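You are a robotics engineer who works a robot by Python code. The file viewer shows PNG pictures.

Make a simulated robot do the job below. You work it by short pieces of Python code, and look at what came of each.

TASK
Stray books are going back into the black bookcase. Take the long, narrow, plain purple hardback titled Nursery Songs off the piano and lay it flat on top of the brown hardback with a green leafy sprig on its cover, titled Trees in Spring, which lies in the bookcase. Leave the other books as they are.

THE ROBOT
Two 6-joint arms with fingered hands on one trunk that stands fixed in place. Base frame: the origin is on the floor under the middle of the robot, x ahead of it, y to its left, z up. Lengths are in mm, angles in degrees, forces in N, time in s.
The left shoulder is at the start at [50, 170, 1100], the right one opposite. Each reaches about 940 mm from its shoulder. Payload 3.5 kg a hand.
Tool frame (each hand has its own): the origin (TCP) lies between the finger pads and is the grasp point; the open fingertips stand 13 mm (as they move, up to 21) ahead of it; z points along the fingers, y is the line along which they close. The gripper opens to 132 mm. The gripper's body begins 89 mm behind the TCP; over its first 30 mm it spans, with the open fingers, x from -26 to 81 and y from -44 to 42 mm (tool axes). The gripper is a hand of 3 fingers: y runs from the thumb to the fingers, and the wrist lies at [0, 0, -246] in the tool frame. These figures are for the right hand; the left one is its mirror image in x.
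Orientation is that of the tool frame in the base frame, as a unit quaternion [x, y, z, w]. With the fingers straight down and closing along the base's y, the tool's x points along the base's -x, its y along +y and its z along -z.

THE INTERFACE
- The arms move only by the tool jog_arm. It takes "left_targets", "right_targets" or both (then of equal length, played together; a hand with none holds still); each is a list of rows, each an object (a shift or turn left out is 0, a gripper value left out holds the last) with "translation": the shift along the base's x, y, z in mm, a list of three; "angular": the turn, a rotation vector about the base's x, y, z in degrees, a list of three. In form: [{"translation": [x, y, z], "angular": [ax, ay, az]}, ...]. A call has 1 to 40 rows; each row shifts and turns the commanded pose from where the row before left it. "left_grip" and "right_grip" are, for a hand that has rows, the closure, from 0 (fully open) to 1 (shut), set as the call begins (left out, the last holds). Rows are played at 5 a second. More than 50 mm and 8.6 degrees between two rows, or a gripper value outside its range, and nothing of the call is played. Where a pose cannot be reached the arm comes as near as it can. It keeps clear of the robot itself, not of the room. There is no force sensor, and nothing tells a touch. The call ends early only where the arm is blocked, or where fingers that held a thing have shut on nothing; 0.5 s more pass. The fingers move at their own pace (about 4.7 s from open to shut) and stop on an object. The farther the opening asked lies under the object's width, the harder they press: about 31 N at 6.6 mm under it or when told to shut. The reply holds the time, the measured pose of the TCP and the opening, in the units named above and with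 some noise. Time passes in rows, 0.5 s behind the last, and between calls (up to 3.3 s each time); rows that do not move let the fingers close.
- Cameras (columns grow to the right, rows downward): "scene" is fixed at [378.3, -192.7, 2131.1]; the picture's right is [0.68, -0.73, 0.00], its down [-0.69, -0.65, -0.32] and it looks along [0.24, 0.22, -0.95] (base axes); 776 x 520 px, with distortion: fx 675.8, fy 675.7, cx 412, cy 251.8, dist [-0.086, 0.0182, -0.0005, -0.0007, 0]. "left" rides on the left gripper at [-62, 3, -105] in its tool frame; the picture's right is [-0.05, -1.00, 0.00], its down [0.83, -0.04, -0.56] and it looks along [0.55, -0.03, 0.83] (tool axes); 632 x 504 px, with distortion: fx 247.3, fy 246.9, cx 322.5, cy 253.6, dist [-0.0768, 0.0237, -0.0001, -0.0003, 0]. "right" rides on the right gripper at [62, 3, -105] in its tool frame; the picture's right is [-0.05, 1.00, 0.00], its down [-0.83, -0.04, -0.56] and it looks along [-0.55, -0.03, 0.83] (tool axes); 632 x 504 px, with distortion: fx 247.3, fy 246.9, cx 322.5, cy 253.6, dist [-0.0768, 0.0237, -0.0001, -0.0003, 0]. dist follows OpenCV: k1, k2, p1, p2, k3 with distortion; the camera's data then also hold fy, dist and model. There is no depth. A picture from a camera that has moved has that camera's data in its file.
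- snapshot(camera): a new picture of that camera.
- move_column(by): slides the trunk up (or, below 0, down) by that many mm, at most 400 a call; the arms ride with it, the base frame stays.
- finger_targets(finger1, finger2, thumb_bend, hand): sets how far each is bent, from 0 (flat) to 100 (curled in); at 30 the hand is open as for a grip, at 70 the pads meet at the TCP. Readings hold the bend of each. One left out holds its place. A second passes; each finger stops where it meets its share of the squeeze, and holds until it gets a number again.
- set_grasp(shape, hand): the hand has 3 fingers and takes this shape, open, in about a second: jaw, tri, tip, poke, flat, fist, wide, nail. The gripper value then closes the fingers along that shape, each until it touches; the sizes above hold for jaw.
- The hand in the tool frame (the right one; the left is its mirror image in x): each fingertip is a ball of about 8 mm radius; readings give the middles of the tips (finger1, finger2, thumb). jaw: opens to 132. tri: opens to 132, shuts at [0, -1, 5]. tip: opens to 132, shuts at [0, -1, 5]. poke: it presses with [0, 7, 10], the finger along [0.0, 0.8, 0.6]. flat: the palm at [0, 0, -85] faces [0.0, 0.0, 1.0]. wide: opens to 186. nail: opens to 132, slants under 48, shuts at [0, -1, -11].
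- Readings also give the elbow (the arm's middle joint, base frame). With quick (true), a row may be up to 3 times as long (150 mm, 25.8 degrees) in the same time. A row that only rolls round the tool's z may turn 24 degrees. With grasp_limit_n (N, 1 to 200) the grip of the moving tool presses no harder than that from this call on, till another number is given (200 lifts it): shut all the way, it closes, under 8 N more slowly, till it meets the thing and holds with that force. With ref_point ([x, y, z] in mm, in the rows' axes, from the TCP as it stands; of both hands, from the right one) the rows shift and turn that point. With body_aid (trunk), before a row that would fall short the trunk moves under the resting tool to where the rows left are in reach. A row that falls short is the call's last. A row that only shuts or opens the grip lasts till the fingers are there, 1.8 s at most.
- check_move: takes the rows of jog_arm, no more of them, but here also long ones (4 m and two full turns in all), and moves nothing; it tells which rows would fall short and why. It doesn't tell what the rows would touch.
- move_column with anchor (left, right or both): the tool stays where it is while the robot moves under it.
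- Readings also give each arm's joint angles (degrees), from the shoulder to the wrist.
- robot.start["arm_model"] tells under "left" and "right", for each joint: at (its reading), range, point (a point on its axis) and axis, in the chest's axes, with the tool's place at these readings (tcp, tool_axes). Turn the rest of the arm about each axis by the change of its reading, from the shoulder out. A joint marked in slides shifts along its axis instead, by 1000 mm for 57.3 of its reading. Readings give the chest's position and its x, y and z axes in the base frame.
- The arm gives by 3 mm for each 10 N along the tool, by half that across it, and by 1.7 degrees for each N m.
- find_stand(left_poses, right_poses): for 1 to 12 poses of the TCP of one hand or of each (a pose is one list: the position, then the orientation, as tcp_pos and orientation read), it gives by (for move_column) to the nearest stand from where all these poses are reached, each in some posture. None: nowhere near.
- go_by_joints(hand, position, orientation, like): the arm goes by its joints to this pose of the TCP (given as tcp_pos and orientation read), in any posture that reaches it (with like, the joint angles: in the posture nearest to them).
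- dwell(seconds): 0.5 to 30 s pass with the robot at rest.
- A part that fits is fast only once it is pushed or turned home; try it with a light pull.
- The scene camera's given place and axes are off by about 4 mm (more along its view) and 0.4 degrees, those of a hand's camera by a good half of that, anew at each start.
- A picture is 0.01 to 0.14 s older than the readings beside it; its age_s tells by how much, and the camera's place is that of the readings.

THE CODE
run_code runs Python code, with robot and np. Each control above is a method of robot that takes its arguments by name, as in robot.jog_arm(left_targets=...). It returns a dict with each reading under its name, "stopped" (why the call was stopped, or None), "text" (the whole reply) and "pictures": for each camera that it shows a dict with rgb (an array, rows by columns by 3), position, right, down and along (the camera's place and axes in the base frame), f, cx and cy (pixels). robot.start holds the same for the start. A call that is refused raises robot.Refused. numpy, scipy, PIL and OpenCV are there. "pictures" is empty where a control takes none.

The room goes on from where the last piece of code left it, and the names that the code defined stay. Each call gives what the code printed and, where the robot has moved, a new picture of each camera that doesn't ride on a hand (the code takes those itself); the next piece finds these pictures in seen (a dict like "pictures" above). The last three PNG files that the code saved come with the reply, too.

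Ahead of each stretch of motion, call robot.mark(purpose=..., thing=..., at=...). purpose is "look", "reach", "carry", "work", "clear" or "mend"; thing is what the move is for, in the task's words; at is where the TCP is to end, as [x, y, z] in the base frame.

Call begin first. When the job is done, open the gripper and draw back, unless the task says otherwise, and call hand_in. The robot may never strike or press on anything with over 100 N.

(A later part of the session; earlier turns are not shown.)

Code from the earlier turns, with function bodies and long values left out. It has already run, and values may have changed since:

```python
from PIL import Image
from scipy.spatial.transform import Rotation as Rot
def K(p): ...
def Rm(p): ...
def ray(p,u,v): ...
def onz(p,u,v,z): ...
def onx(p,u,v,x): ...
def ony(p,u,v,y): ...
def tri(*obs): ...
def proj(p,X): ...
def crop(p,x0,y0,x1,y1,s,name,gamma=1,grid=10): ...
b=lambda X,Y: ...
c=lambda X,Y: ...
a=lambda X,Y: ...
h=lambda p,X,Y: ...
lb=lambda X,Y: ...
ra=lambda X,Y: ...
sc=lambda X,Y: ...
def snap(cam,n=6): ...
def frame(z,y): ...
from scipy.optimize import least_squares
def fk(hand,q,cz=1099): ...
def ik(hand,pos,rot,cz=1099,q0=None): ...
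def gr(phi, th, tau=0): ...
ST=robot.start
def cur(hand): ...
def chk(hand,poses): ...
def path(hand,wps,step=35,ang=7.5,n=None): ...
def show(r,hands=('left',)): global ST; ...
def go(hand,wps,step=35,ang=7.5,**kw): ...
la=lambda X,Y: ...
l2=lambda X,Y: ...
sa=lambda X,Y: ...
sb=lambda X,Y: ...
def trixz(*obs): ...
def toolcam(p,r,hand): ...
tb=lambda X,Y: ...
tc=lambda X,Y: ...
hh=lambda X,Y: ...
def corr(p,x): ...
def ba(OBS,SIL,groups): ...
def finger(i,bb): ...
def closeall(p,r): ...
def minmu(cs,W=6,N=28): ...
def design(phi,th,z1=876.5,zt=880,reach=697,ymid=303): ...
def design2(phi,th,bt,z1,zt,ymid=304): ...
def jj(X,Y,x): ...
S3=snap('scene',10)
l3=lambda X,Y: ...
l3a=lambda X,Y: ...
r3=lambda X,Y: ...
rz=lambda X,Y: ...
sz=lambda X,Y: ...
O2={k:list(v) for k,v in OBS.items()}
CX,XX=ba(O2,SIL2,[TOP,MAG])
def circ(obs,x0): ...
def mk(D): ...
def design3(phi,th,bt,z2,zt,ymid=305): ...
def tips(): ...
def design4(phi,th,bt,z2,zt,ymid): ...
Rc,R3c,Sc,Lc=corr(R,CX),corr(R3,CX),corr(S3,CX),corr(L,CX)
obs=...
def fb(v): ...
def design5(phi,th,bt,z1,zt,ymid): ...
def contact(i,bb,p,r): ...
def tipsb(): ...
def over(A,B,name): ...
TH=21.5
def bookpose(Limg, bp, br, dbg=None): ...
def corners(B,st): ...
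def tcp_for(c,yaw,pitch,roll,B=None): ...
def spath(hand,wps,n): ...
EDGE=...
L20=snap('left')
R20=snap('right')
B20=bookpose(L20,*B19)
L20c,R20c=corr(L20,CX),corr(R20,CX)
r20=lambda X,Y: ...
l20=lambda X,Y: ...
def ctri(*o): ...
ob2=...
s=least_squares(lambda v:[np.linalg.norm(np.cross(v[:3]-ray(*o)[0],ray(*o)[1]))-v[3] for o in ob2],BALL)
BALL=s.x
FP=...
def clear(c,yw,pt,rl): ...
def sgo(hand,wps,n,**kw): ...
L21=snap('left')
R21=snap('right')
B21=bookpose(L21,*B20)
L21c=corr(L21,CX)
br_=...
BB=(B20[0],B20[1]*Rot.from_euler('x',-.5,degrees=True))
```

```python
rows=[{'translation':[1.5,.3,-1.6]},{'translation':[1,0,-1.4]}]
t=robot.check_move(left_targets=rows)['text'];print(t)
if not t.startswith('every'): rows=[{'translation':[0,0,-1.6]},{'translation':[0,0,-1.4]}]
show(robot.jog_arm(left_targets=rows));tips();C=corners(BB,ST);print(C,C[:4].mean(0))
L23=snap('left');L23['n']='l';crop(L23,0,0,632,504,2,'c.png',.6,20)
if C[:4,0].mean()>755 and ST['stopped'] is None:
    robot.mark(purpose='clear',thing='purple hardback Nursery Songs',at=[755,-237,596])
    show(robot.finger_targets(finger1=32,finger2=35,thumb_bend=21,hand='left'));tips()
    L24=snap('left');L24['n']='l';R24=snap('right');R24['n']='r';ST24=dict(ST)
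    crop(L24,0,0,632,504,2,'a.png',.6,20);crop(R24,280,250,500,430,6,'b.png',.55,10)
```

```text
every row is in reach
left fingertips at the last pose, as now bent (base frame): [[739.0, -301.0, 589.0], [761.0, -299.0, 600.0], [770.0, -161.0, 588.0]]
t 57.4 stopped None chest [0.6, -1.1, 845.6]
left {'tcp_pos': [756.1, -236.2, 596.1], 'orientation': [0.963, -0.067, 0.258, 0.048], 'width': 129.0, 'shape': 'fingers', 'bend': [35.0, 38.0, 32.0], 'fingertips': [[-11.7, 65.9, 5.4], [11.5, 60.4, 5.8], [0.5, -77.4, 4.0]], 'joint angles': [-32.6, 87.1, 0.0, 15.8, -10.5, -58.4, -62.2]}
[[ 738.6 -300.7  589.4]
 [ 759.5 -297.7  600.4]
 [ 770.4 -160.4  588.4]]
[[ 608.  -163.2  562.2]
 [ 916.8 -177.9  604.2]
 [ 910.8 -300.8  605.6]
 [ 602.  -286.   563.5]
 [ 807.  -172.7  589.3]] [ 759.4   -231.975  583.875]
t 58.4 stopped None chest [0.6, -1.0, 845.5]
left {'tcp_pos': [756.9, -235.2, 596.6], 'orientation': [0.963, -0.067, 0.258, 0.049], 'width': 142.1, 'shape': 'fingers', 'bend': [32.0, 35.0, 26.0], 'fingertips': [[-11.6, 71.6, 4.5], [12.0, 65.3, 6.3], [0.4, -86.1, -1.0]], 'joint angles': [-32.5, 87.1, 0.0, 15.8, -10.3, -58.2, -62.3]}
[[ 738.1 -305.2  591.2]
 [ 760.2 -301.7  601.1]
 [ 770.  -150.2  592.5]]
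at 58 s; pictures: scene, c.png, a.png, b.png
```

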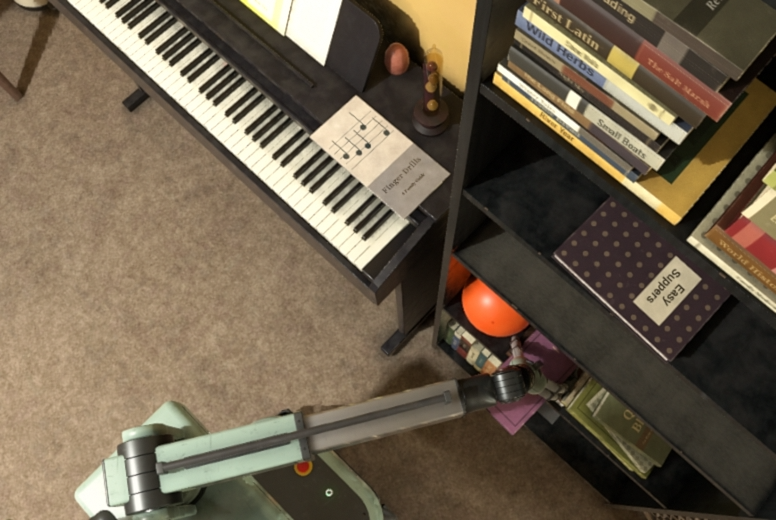

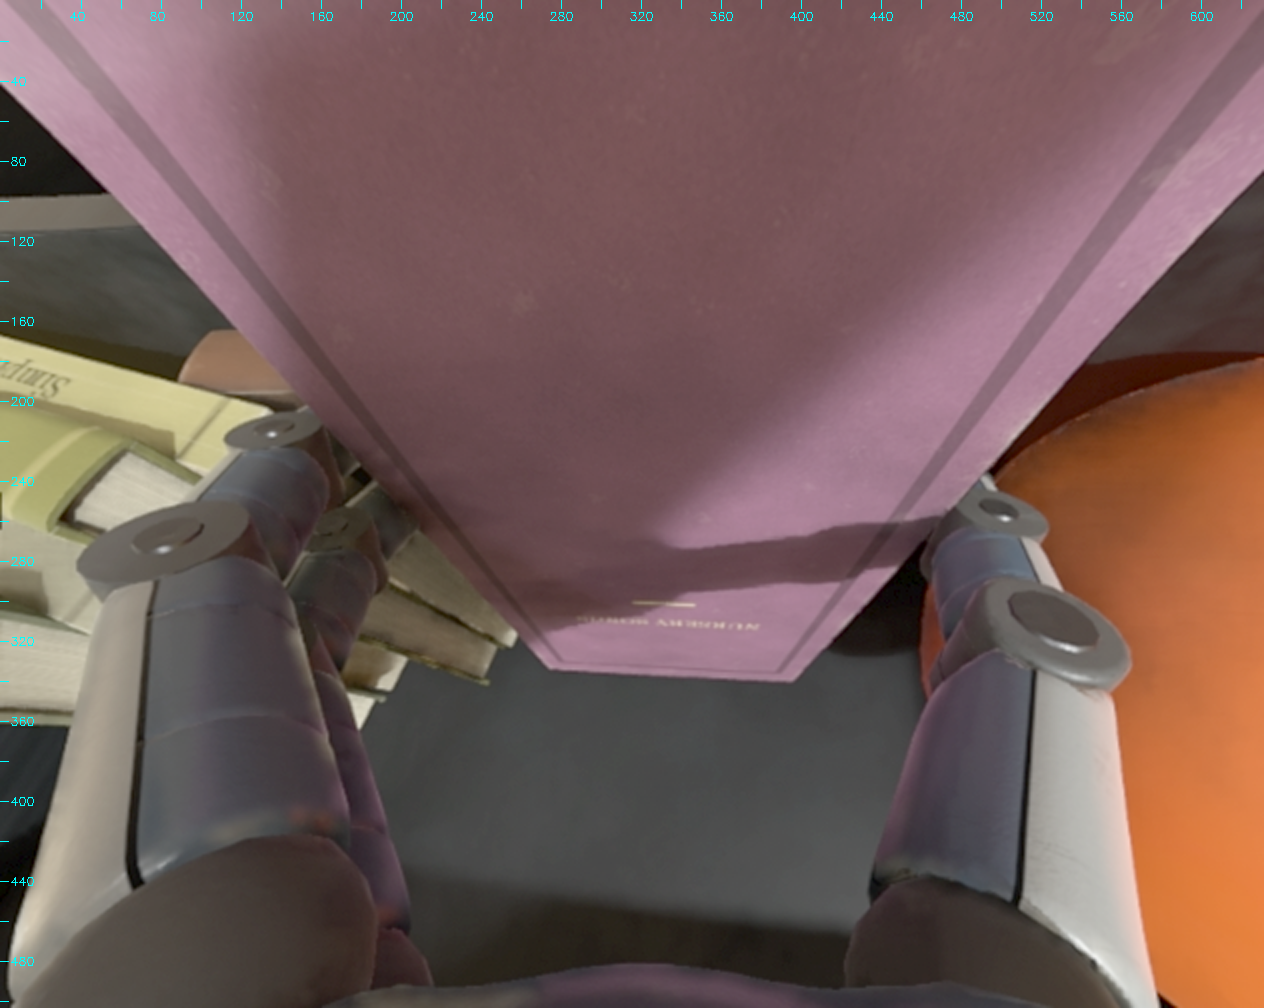

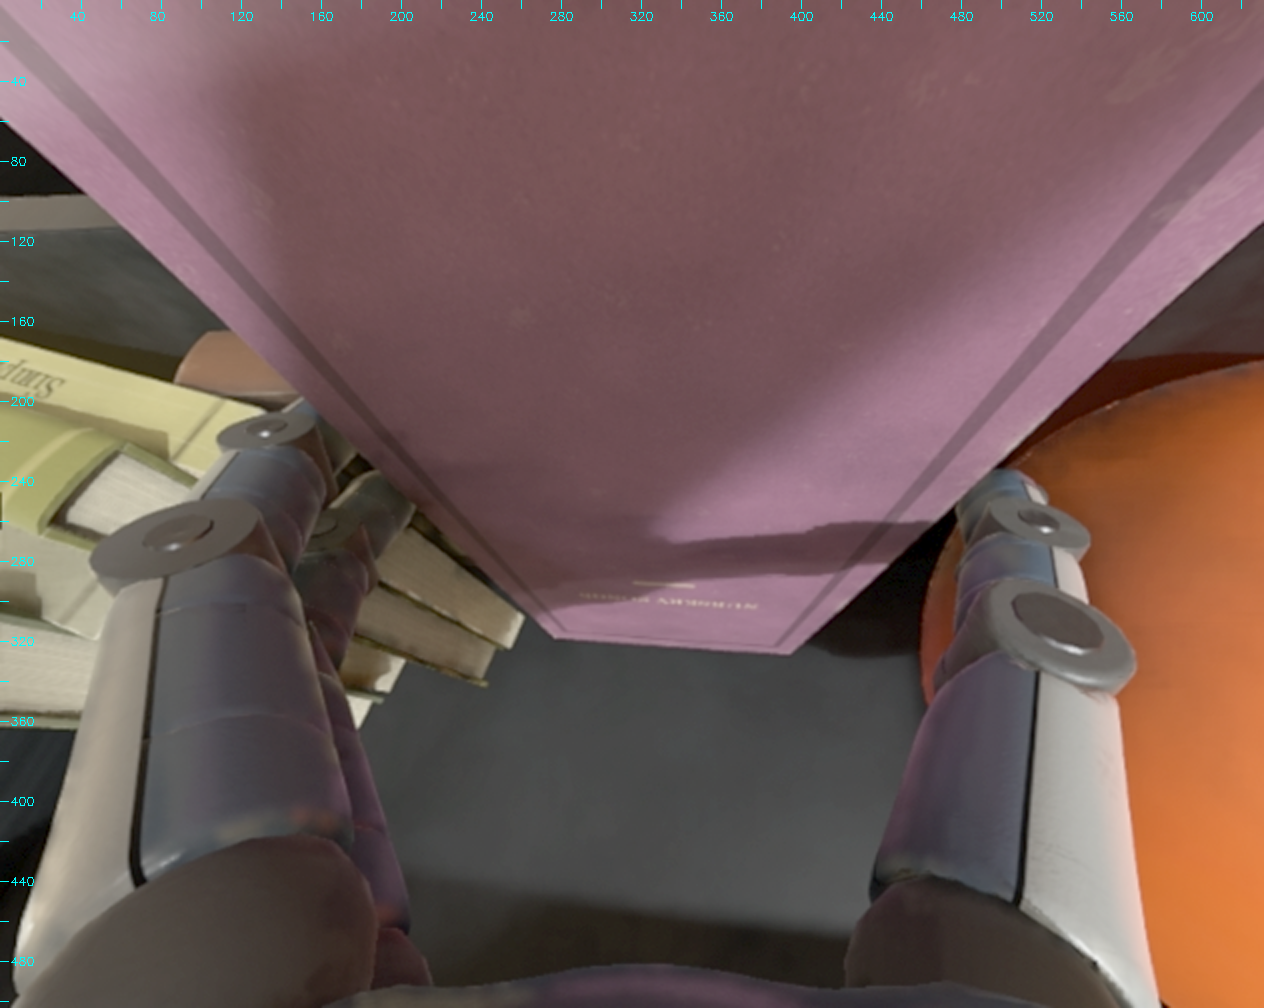

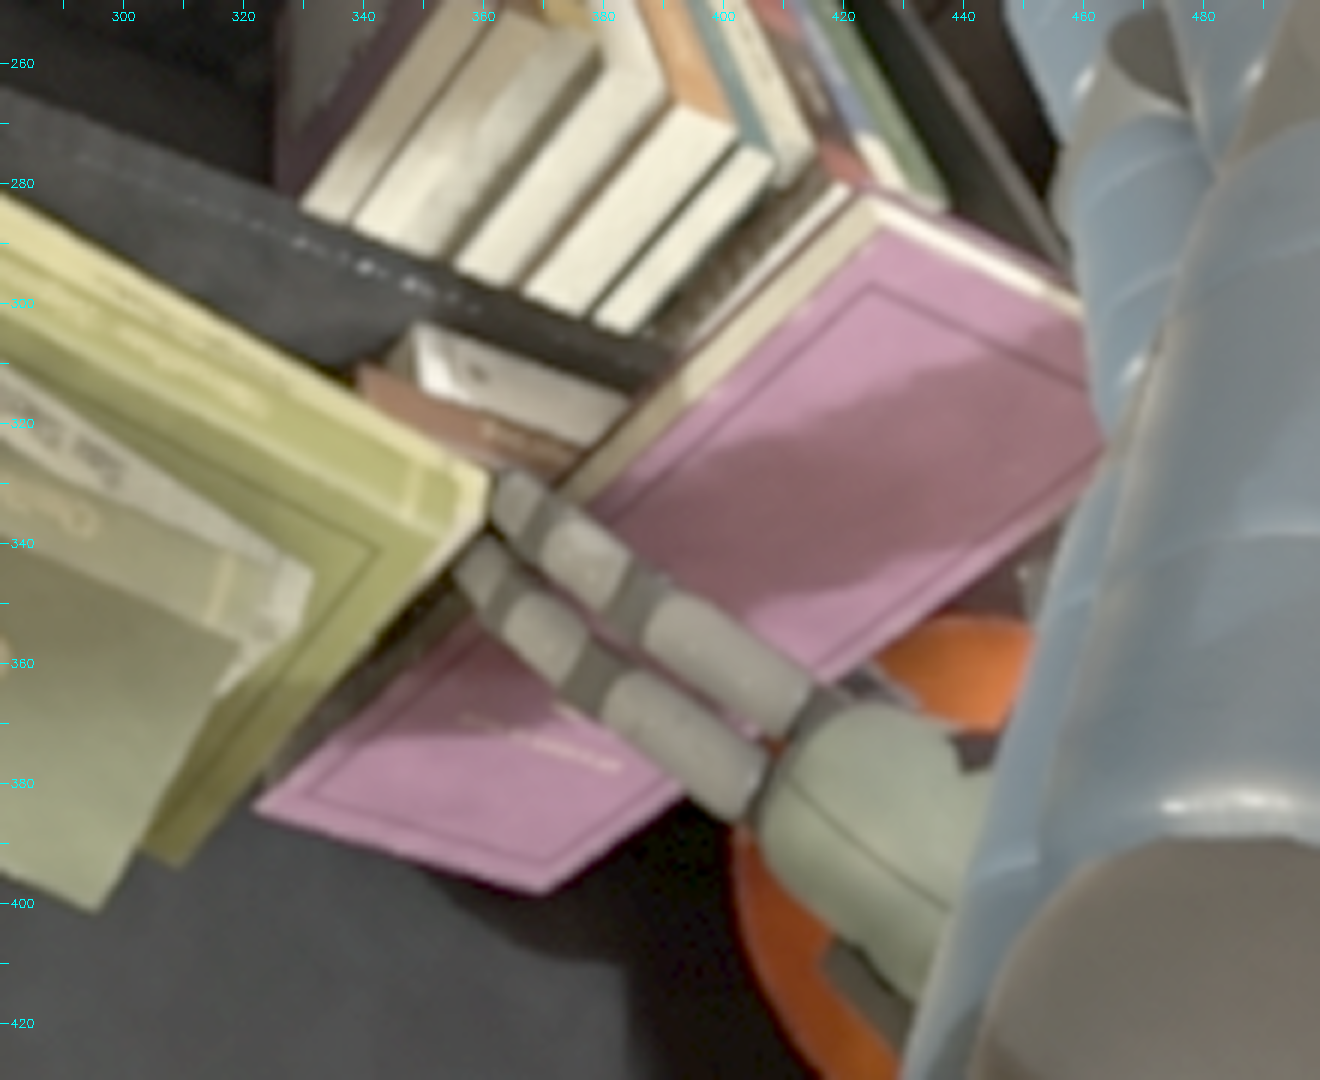

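```python
r24=lambda X,Y:(R24,280+X/6-.5,250+Y/6-.5)
print('far corners',ctri(r24(252,806),h(L24,555,638)),ctri(r24(543,895),h(L24,791,655)))
R24c=corr(R24,CX)
F=np.array([onz(R24c,*r24(*q)[1:],602.5) for q in [(872,283),(309,795),(546,860)]]);print(F.round(1),(F[0]+F[2])/2,np.degrees(np.arctan2(*(F[1]-F[0])[1::-1])))
print('back panel',onz(R3c,*r3(300,612)[1:],531),onz(R3c,*r3(200,585)[1:],531),onz(R20c,*r20(100,695)[1:],531),onz(corr(L24,CX),*hh(860,607),531))
crop(R24,320,250,520,430,3,'t.png',.7,10);A=np.array(Image.open('t.png'));crop(R20,320,250,520,430,3,'t.png',.7,10);B_=np.array(Image.open('t.png'))
Image.fromarray(np.hstack([B_,A])).save('t.png')
```

```text
far corners (array([ 914.8, -302.2,  601.1]), [1.5, 1.5]) (array([ 918.9, -178.9,  603.1]), [0.2, 0.2])
[[ 616.3 -278.4  602.5]
 [ 894.2 -290.9  602.5]
 [ 896.4 -192.4  602.5]] [ 756.3530984  -235.39994067  602.5       ] -2.564036652724866
back panel [ 992.54161174 -225.31838438  531.        ] [ 998.09501321 -276.6190105   531.        ] [ 985.08956121 -239.02813566  531.        ] [1077.69676151  -95.70696451  531.        ]
at 58 s; pictures: t.png
```

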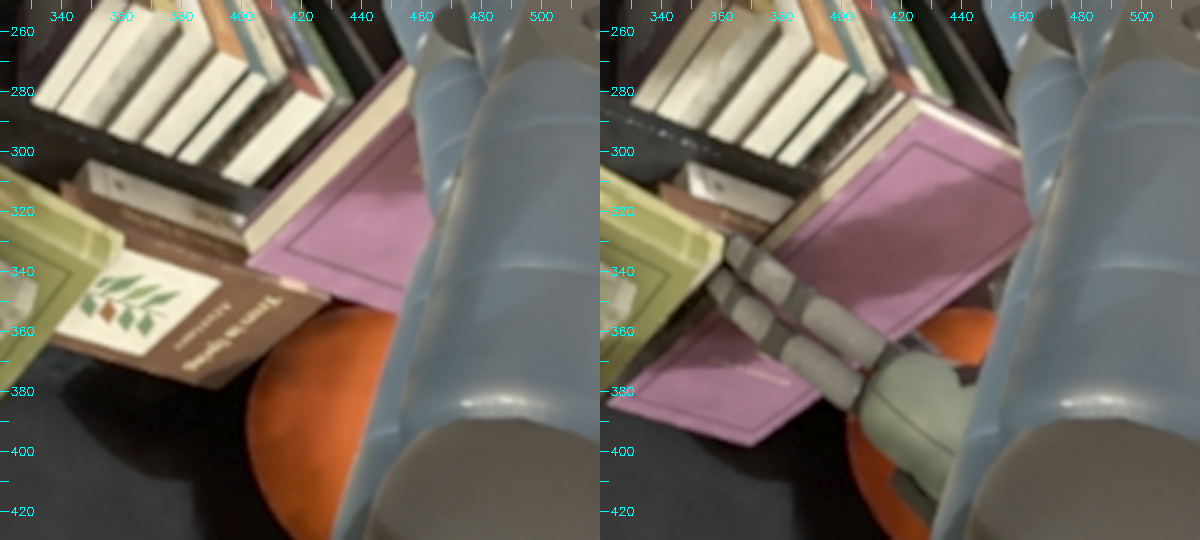

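```python
p,r=cur('left');f2=np.array(ST['left_fingertips'][1]);at=lambda q,rr=r:(np.array(q,float)-rr.apply(f2),rr)
wps=[at([735,-302,610]),at([680,-298,632]),at([605,-262,630]),at([572,-238,606]),at([580,-236,592])]
rows,PP,RR=spath('left',wps,14)
for i in range(15): print((PP[i]+RR[i].apply(ST['left_fingertips'])).round().tolist())
robot.mark(purpose='reach',thing='near end of the purple hardback Nursery Songs',at=[float(round(v)) for v in wps[-1][0]])
sgo('left',wps,14);tips()
L25=snap('left');L25['n']='l';R25=snap('right');R25['n']='r'
crop(L25,0,0,632,504,2,'a.png',.6,20);crop(R25,280,230,500,430,5,'b.png',.7,10)
```

```text
[[738.0, -305.0, 591.0], [760.0, -302.0, 601.0], [770.0, -150.0, 593.0]]
[[735.0, -305.0, 592.0], [757.0, -302.0, 602.0], [767.0, -150.0, 594.0]]
[[724.0, -306.0, 596.0], [746.0, -302.0, 606.0], [756.0, -151.0, 597.0]]
[[707.0, -305.0, 603.0], [729.0, -302.0, 613.0], [739.0, -150.0, 604.0]]
[[687.0, -305.0, 613.0], [709.0, -301.0, 623.0], [719.0, -150.0, 614.0]]
[[668.0, -303.0, 621.0], [690.0, -299.0, 631.0], [700.0, -148.0, 622.0]]
[[649.0, -300.0, 622.0], [671.0, -296.0, 632.0], [681.0, -145.0, 623.0]]
[[630.0, -293.0, 622.0], [652.0, -289.0, 632.0], [661.0, -138.0, 623.0]]
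[[610.0, -282.0, 621.0], [632.0, -279.0, 631.0], [642.0, -127.0, 623.0]]
[[592.0, -271.0, 621.0], [614.0, -268.0, 631.0], [624.0, -116.0, 622.0]]
[[575.0, -260.0, 618.0], [597.0, -257.0, 628.0], [607.0, -105.0, 620.0]]
[[557.0, -248.0, 608.0], [579.0, -245.0, 618.0], [589.0, -93.0, 609.0]]
[[550.0, -241.0, 595.0], [572.0, -238.0, 605.0], [582.0, -86.0, 596.0]]
[[555.0, -240.0, 586.0], [577.0, -236.0, 596.0], [587.0, -85.0, 587.0]]
[[558.0, -240.0, 582.0], [580.0, -236.0, 592.0], [590.0, -85.0, 583.0]]
t 61.7 stopped None chest [0.4, -0.9, 845.5]
left {'tcp_pos': [576.4, -171.0, 585.6], 'orientation': [0.963, -0.067, 0.258, 0.049], 'width': 140.9, 'shape': 'fingers', 'bend': [32.0, 35.0, 24.0], 'fingertips': [[-11.6, 71.6, 4.5], [12.0, 65.3, 6.3], [-0.2, -85.2, -0.3]], 'joint angles': [-37.2, 84.8, 0.0, 5.2, -13.2, -56.9, -56.2]}
[[ 557.6 -241.   580.2]
 [ 579.7 -237.5  590.1]
 [ 589.2  -86.9  580.7]]
at 62 s; pictures: scene, a.png, b.png
```

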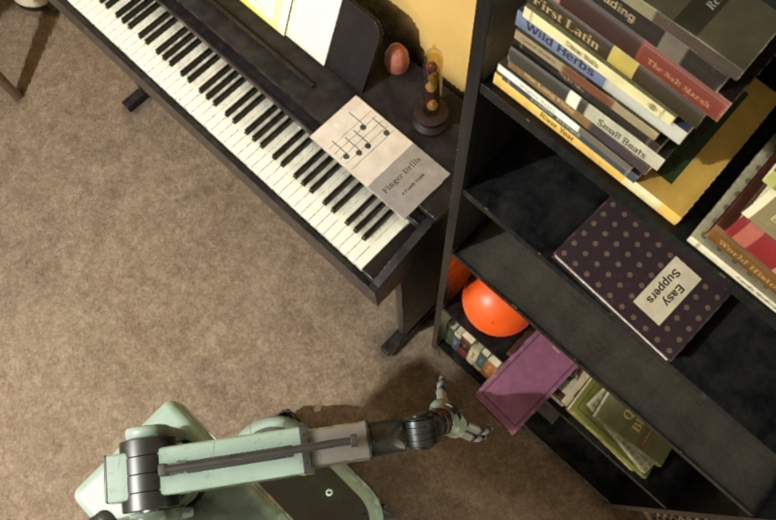

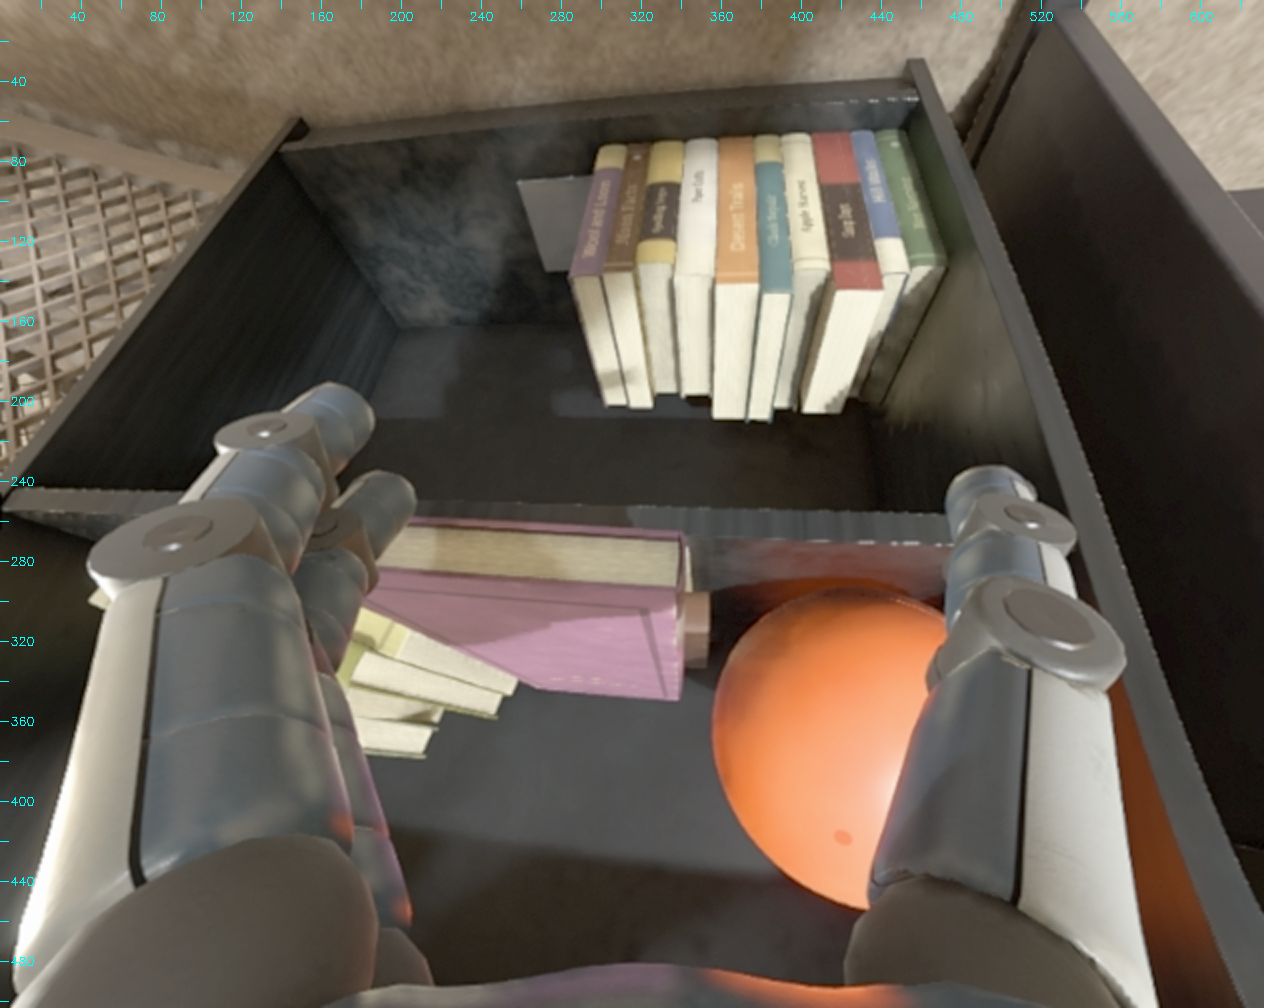

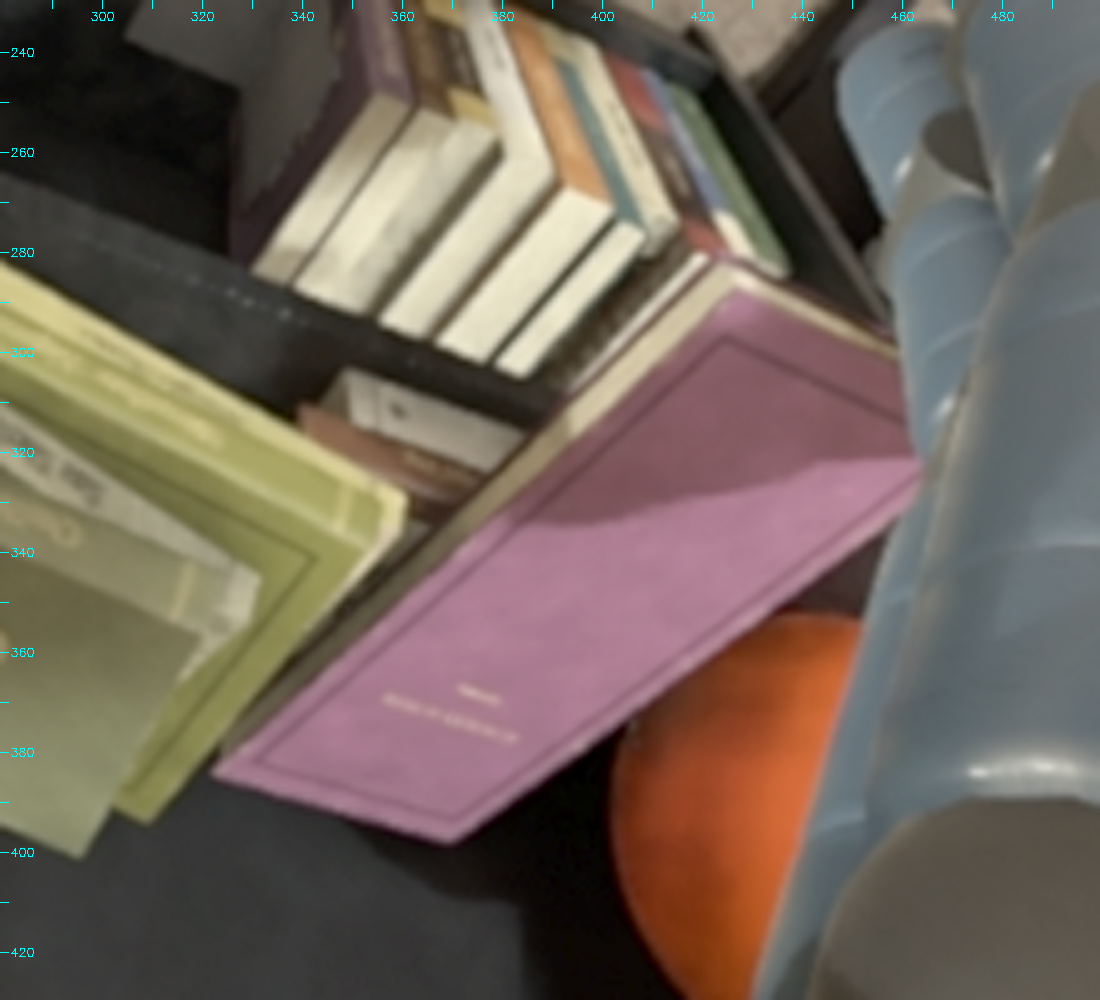

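```python
L25c=corr(L25,CX);print('end face z',onx(L25c,*hh(550,524),603),onx(L25c,*hh(550,582),603))
p,r=cur('left');at=lambda q,rr=r:(np.array(q,float)-rr.apply(f2),rr)
robot.mark(purpose='work',thing='purple hardback Nursery Songs',at=[float(round(v)) for v in at([641,-235.5,592])[0]])
sgo('left',[at([592,-235.5,592]),at([641,-235.5,592])],11);tips()
L26=snap('left');L26['n']='l';R26=snap('right');R26['n']='r'
crop(L26,0,0,632,504,2,'a.png',.6,20);crop(R26,280,230,500,430,5,'b.png',.7,10)
```

```text
end face z [ 603.         -201.19499783  584.56637086] [ 603.         -198.11934195  602.30539537]
t 64.5 stopped None chest [0.5, -0.9, 845.5]
left {'tcp_pos': [636.2, -168.0, 589.7], 'orientation': [0.963, -0.067, 0.257, 0.049], 'width': 141.0, 'shape': 'fingers', 'bend': [32.0, 36.0, 24.0], 'fingertips': [[-11.6, 71.6, 4.5], [11.2, 65.2, 3.6], [-0.2, -85.2, -0.3]], 'joint angles': [-33.4, 85.6, 0.0, 8.0, -11.1, -57.1, -60.8]}
[[ 617.4 -238.   584.3]
 [ 637.5 -233.9  596.1]
 [ 649.   -83.9  584.8]]
at 65 s; pictures: scene, a.png, b.png
```

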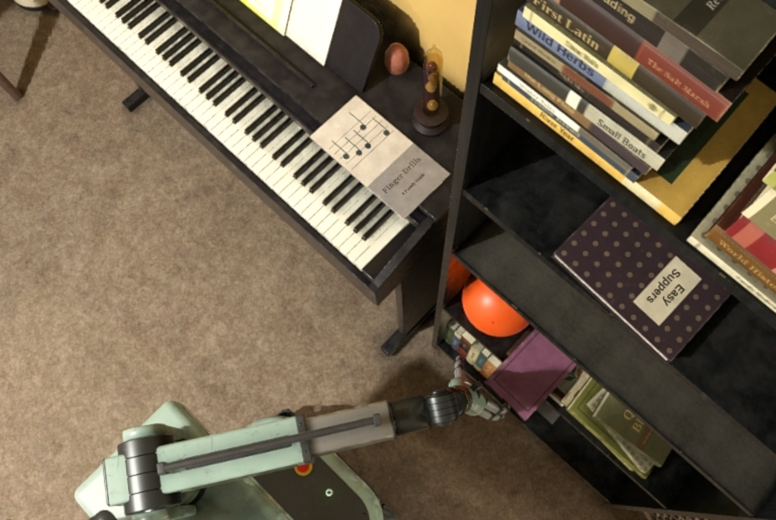

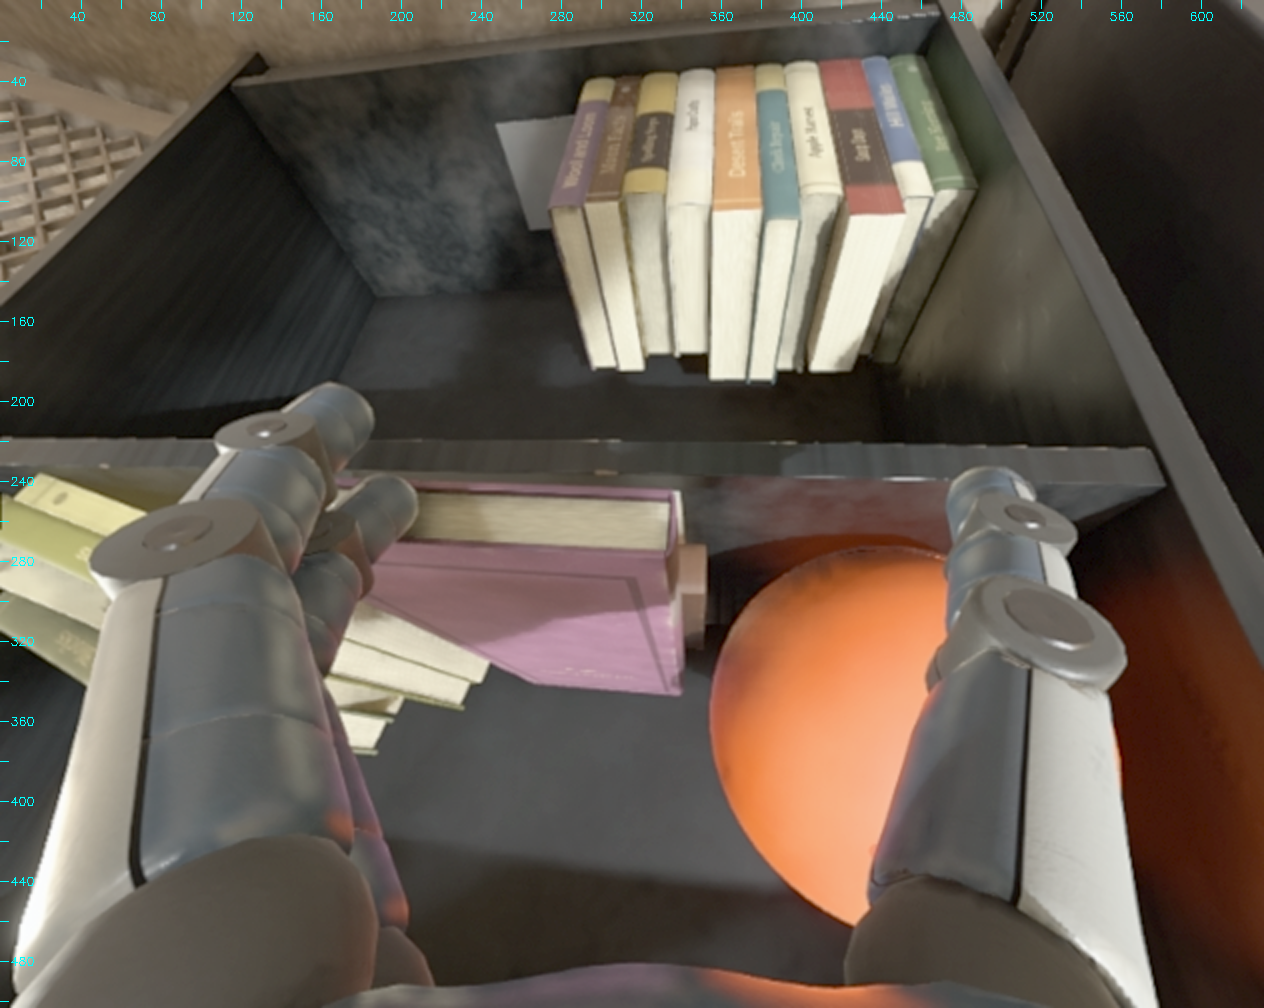

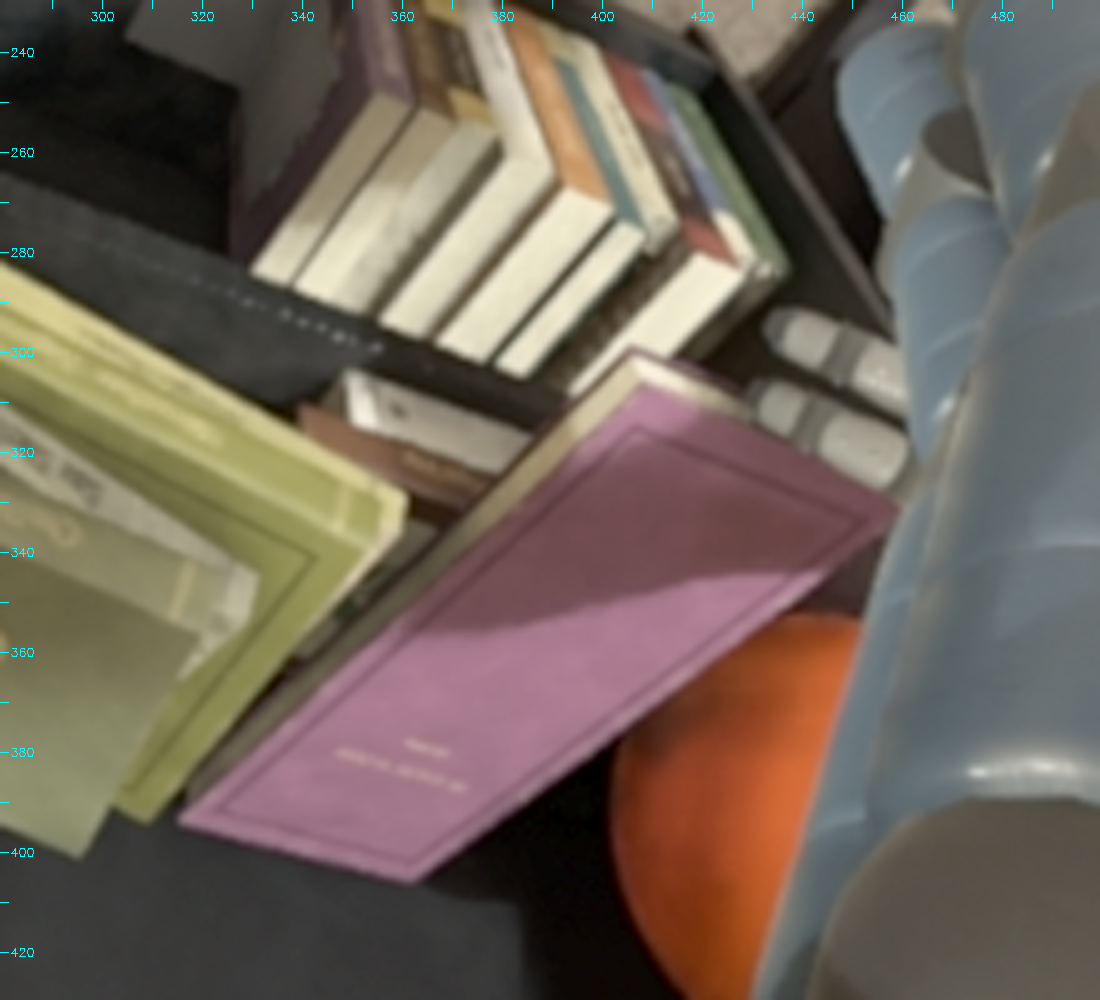

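```python
p,r=cur('left')
robot.mark(purpose='clear',thing='purple hardback Nursery Songs',at=[490,-175,700])
sgo('left',[(p+[-45,0,10],r),([490,-175,700],r)],8,left_grip=0)
L27=snap('left');L27['n']='l';R27=snap('right');R27['n']='r';S27=snap('scene',10);S27['n']='s'
r27=lambda X,Y:(280+X/5-.5,230+Y/5-.5)
F=np.array([onz(corr(R27,CX),*r27(*q),602.5) for q in [(640,428),(222,810),(412,861),(857,517)]]);print(F.round(1),F.mean(0))
crop(L27,150,120,500,400,3,'a.png',.6,20);crop(R27,280,230,500,430,5,'b.png',.7,10)
Image.fromarray(np.hstack([S3['rgb'][:,280:],S27['rgb'][:,280:]])).resize((1488,780),Image.BICUBIC).save('c.png')
```

```text
t 66.6 stopped None chest [0.3, -0.9, 845.5]
left {'tcp_pos': [488.6, -177.1, 697.8], 'orientation': [0.963, -0.065, 0.257, 0.049], 'width': 185.3, 'shape': 'wide', 'bend': [3.0, 1.0, 0.0], 'fingertips': [[-11.7, 101.8, -11.7], [12.3, 103.1, -12.8], [-0.2, -102.7, -15.8]], 'joint angles': [-44.7, 98.3, 0.0, 1.9, -15.5, -72.1, -51.7]}
[[ 660.1 -276.6  602.5]
 [ 936.9 -285.5  602.5]
 [ 940.3 -186.6  602.5]
 [ 662.9 -180.5  602.5]] [ 800.06343613 -232.29649295  602.5       ]
at 67 s; pictures: scene, a.png, b.png, c.png
```

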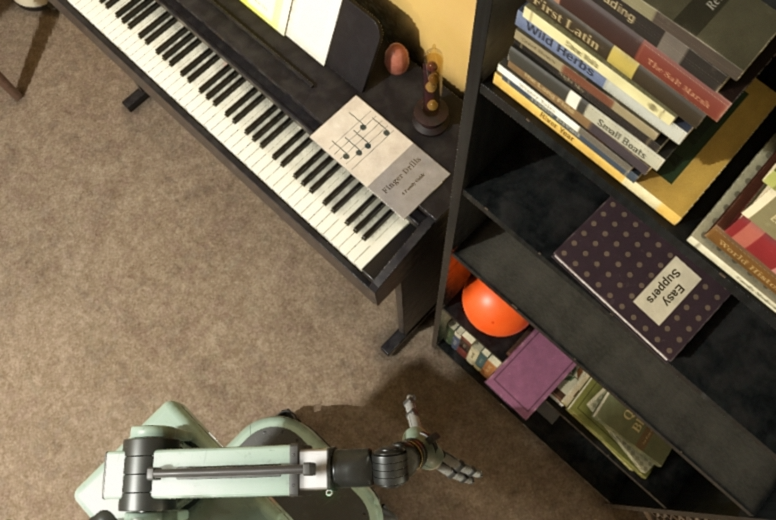

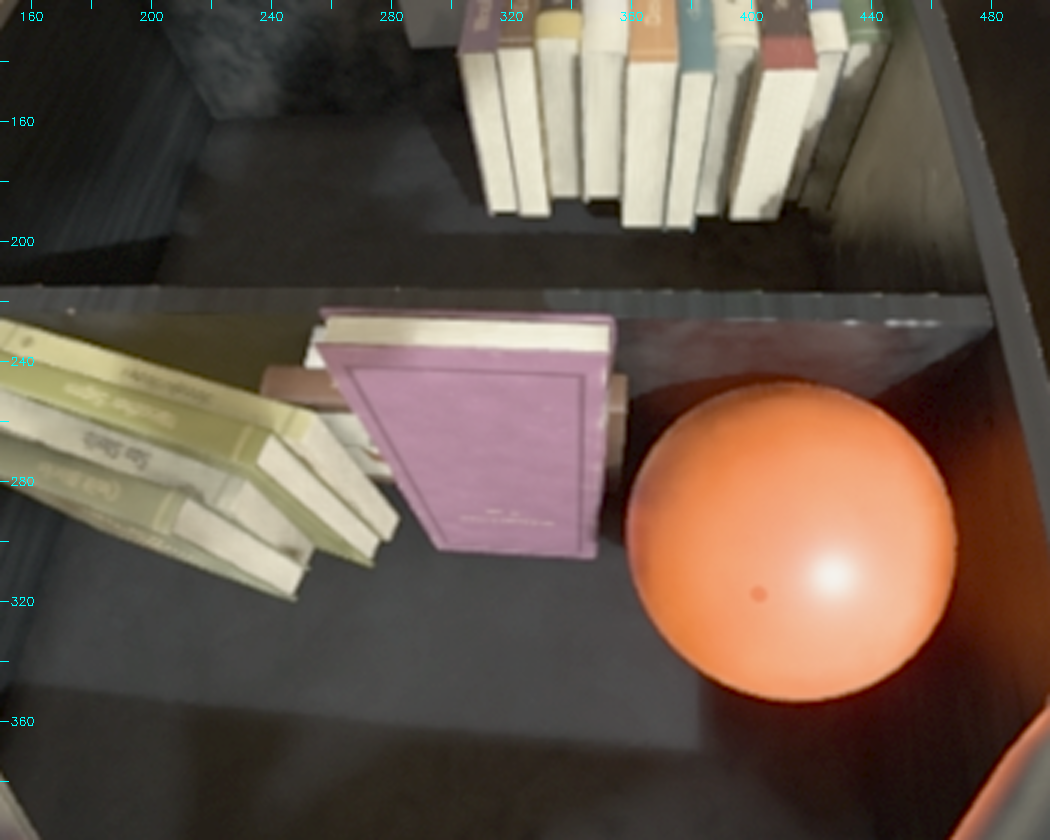

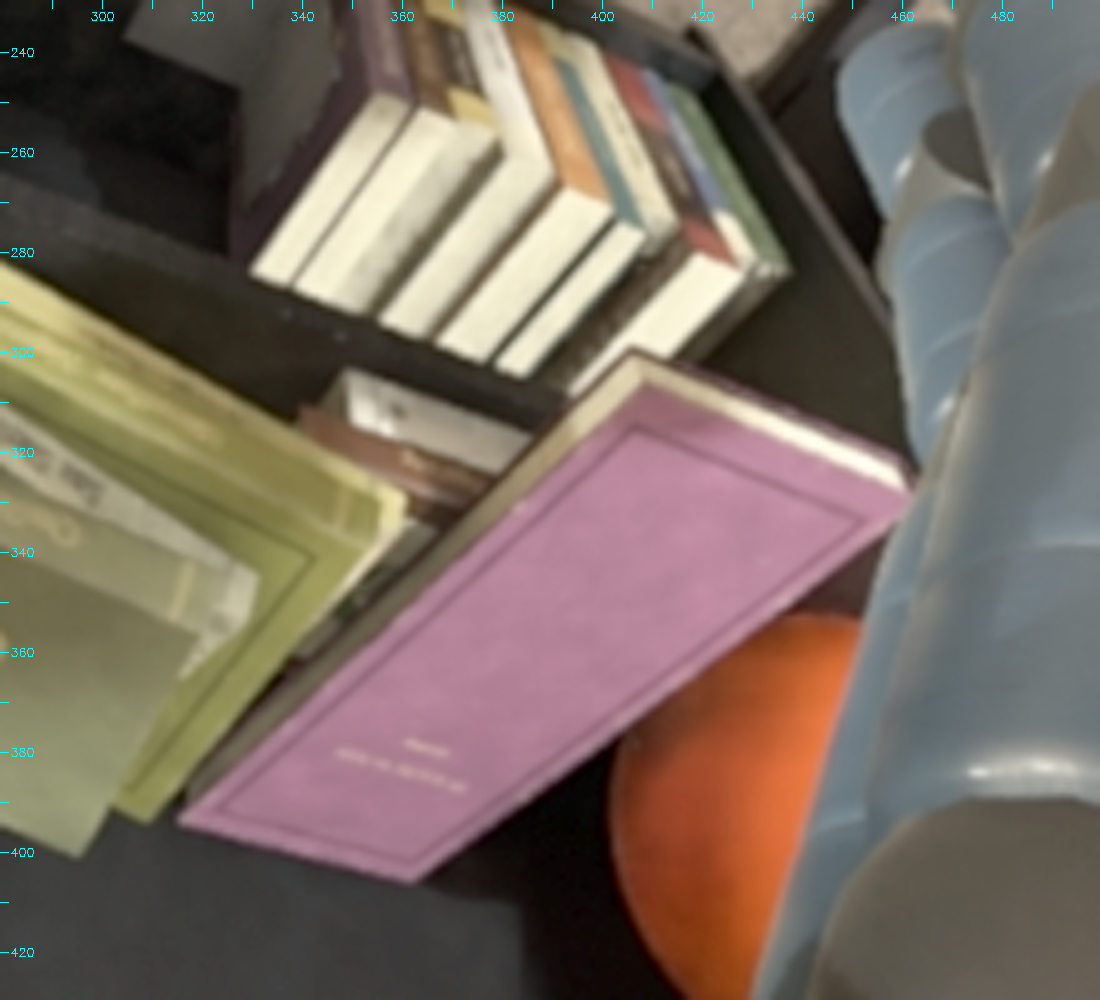

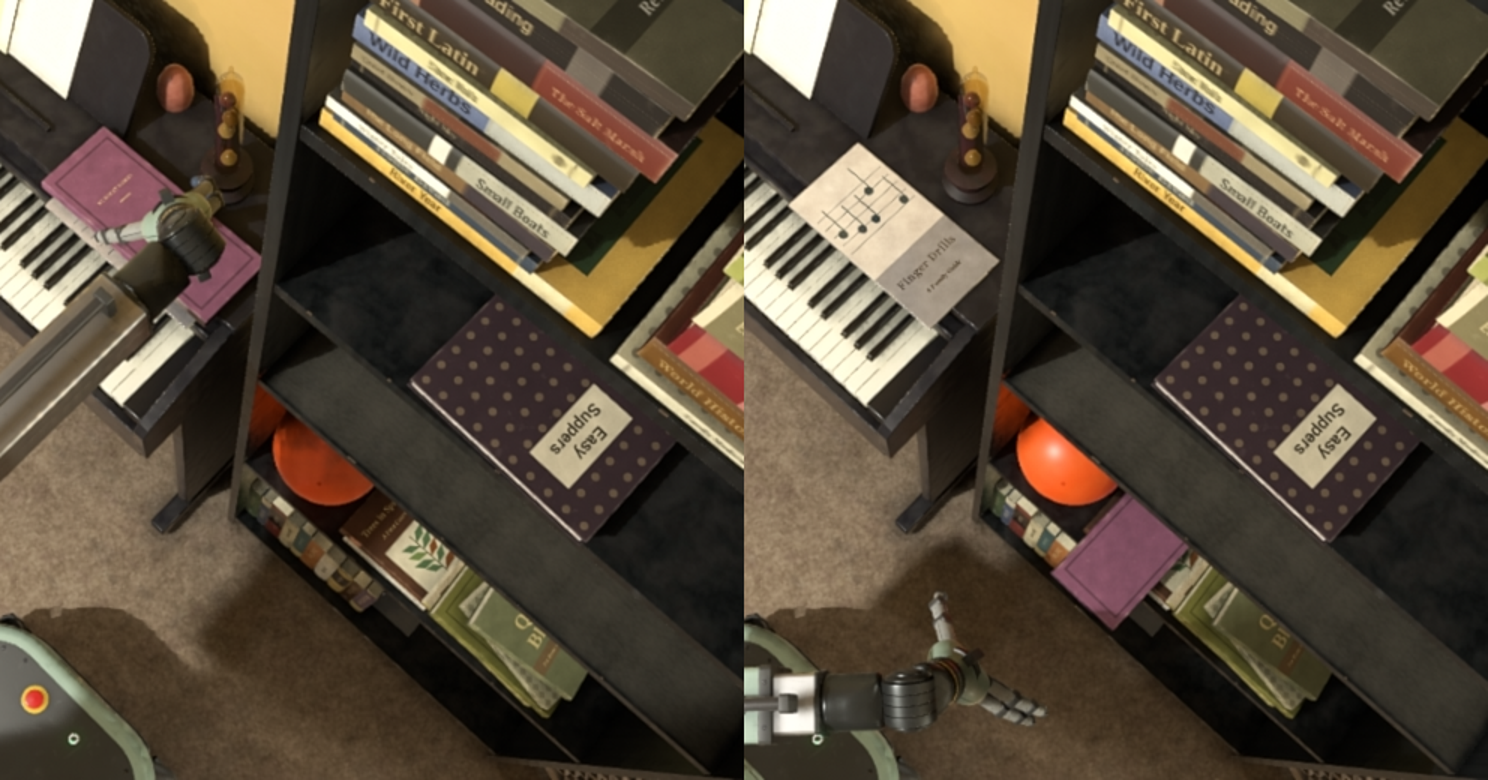

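Request:
hand_in()

```text
Handed in.
```

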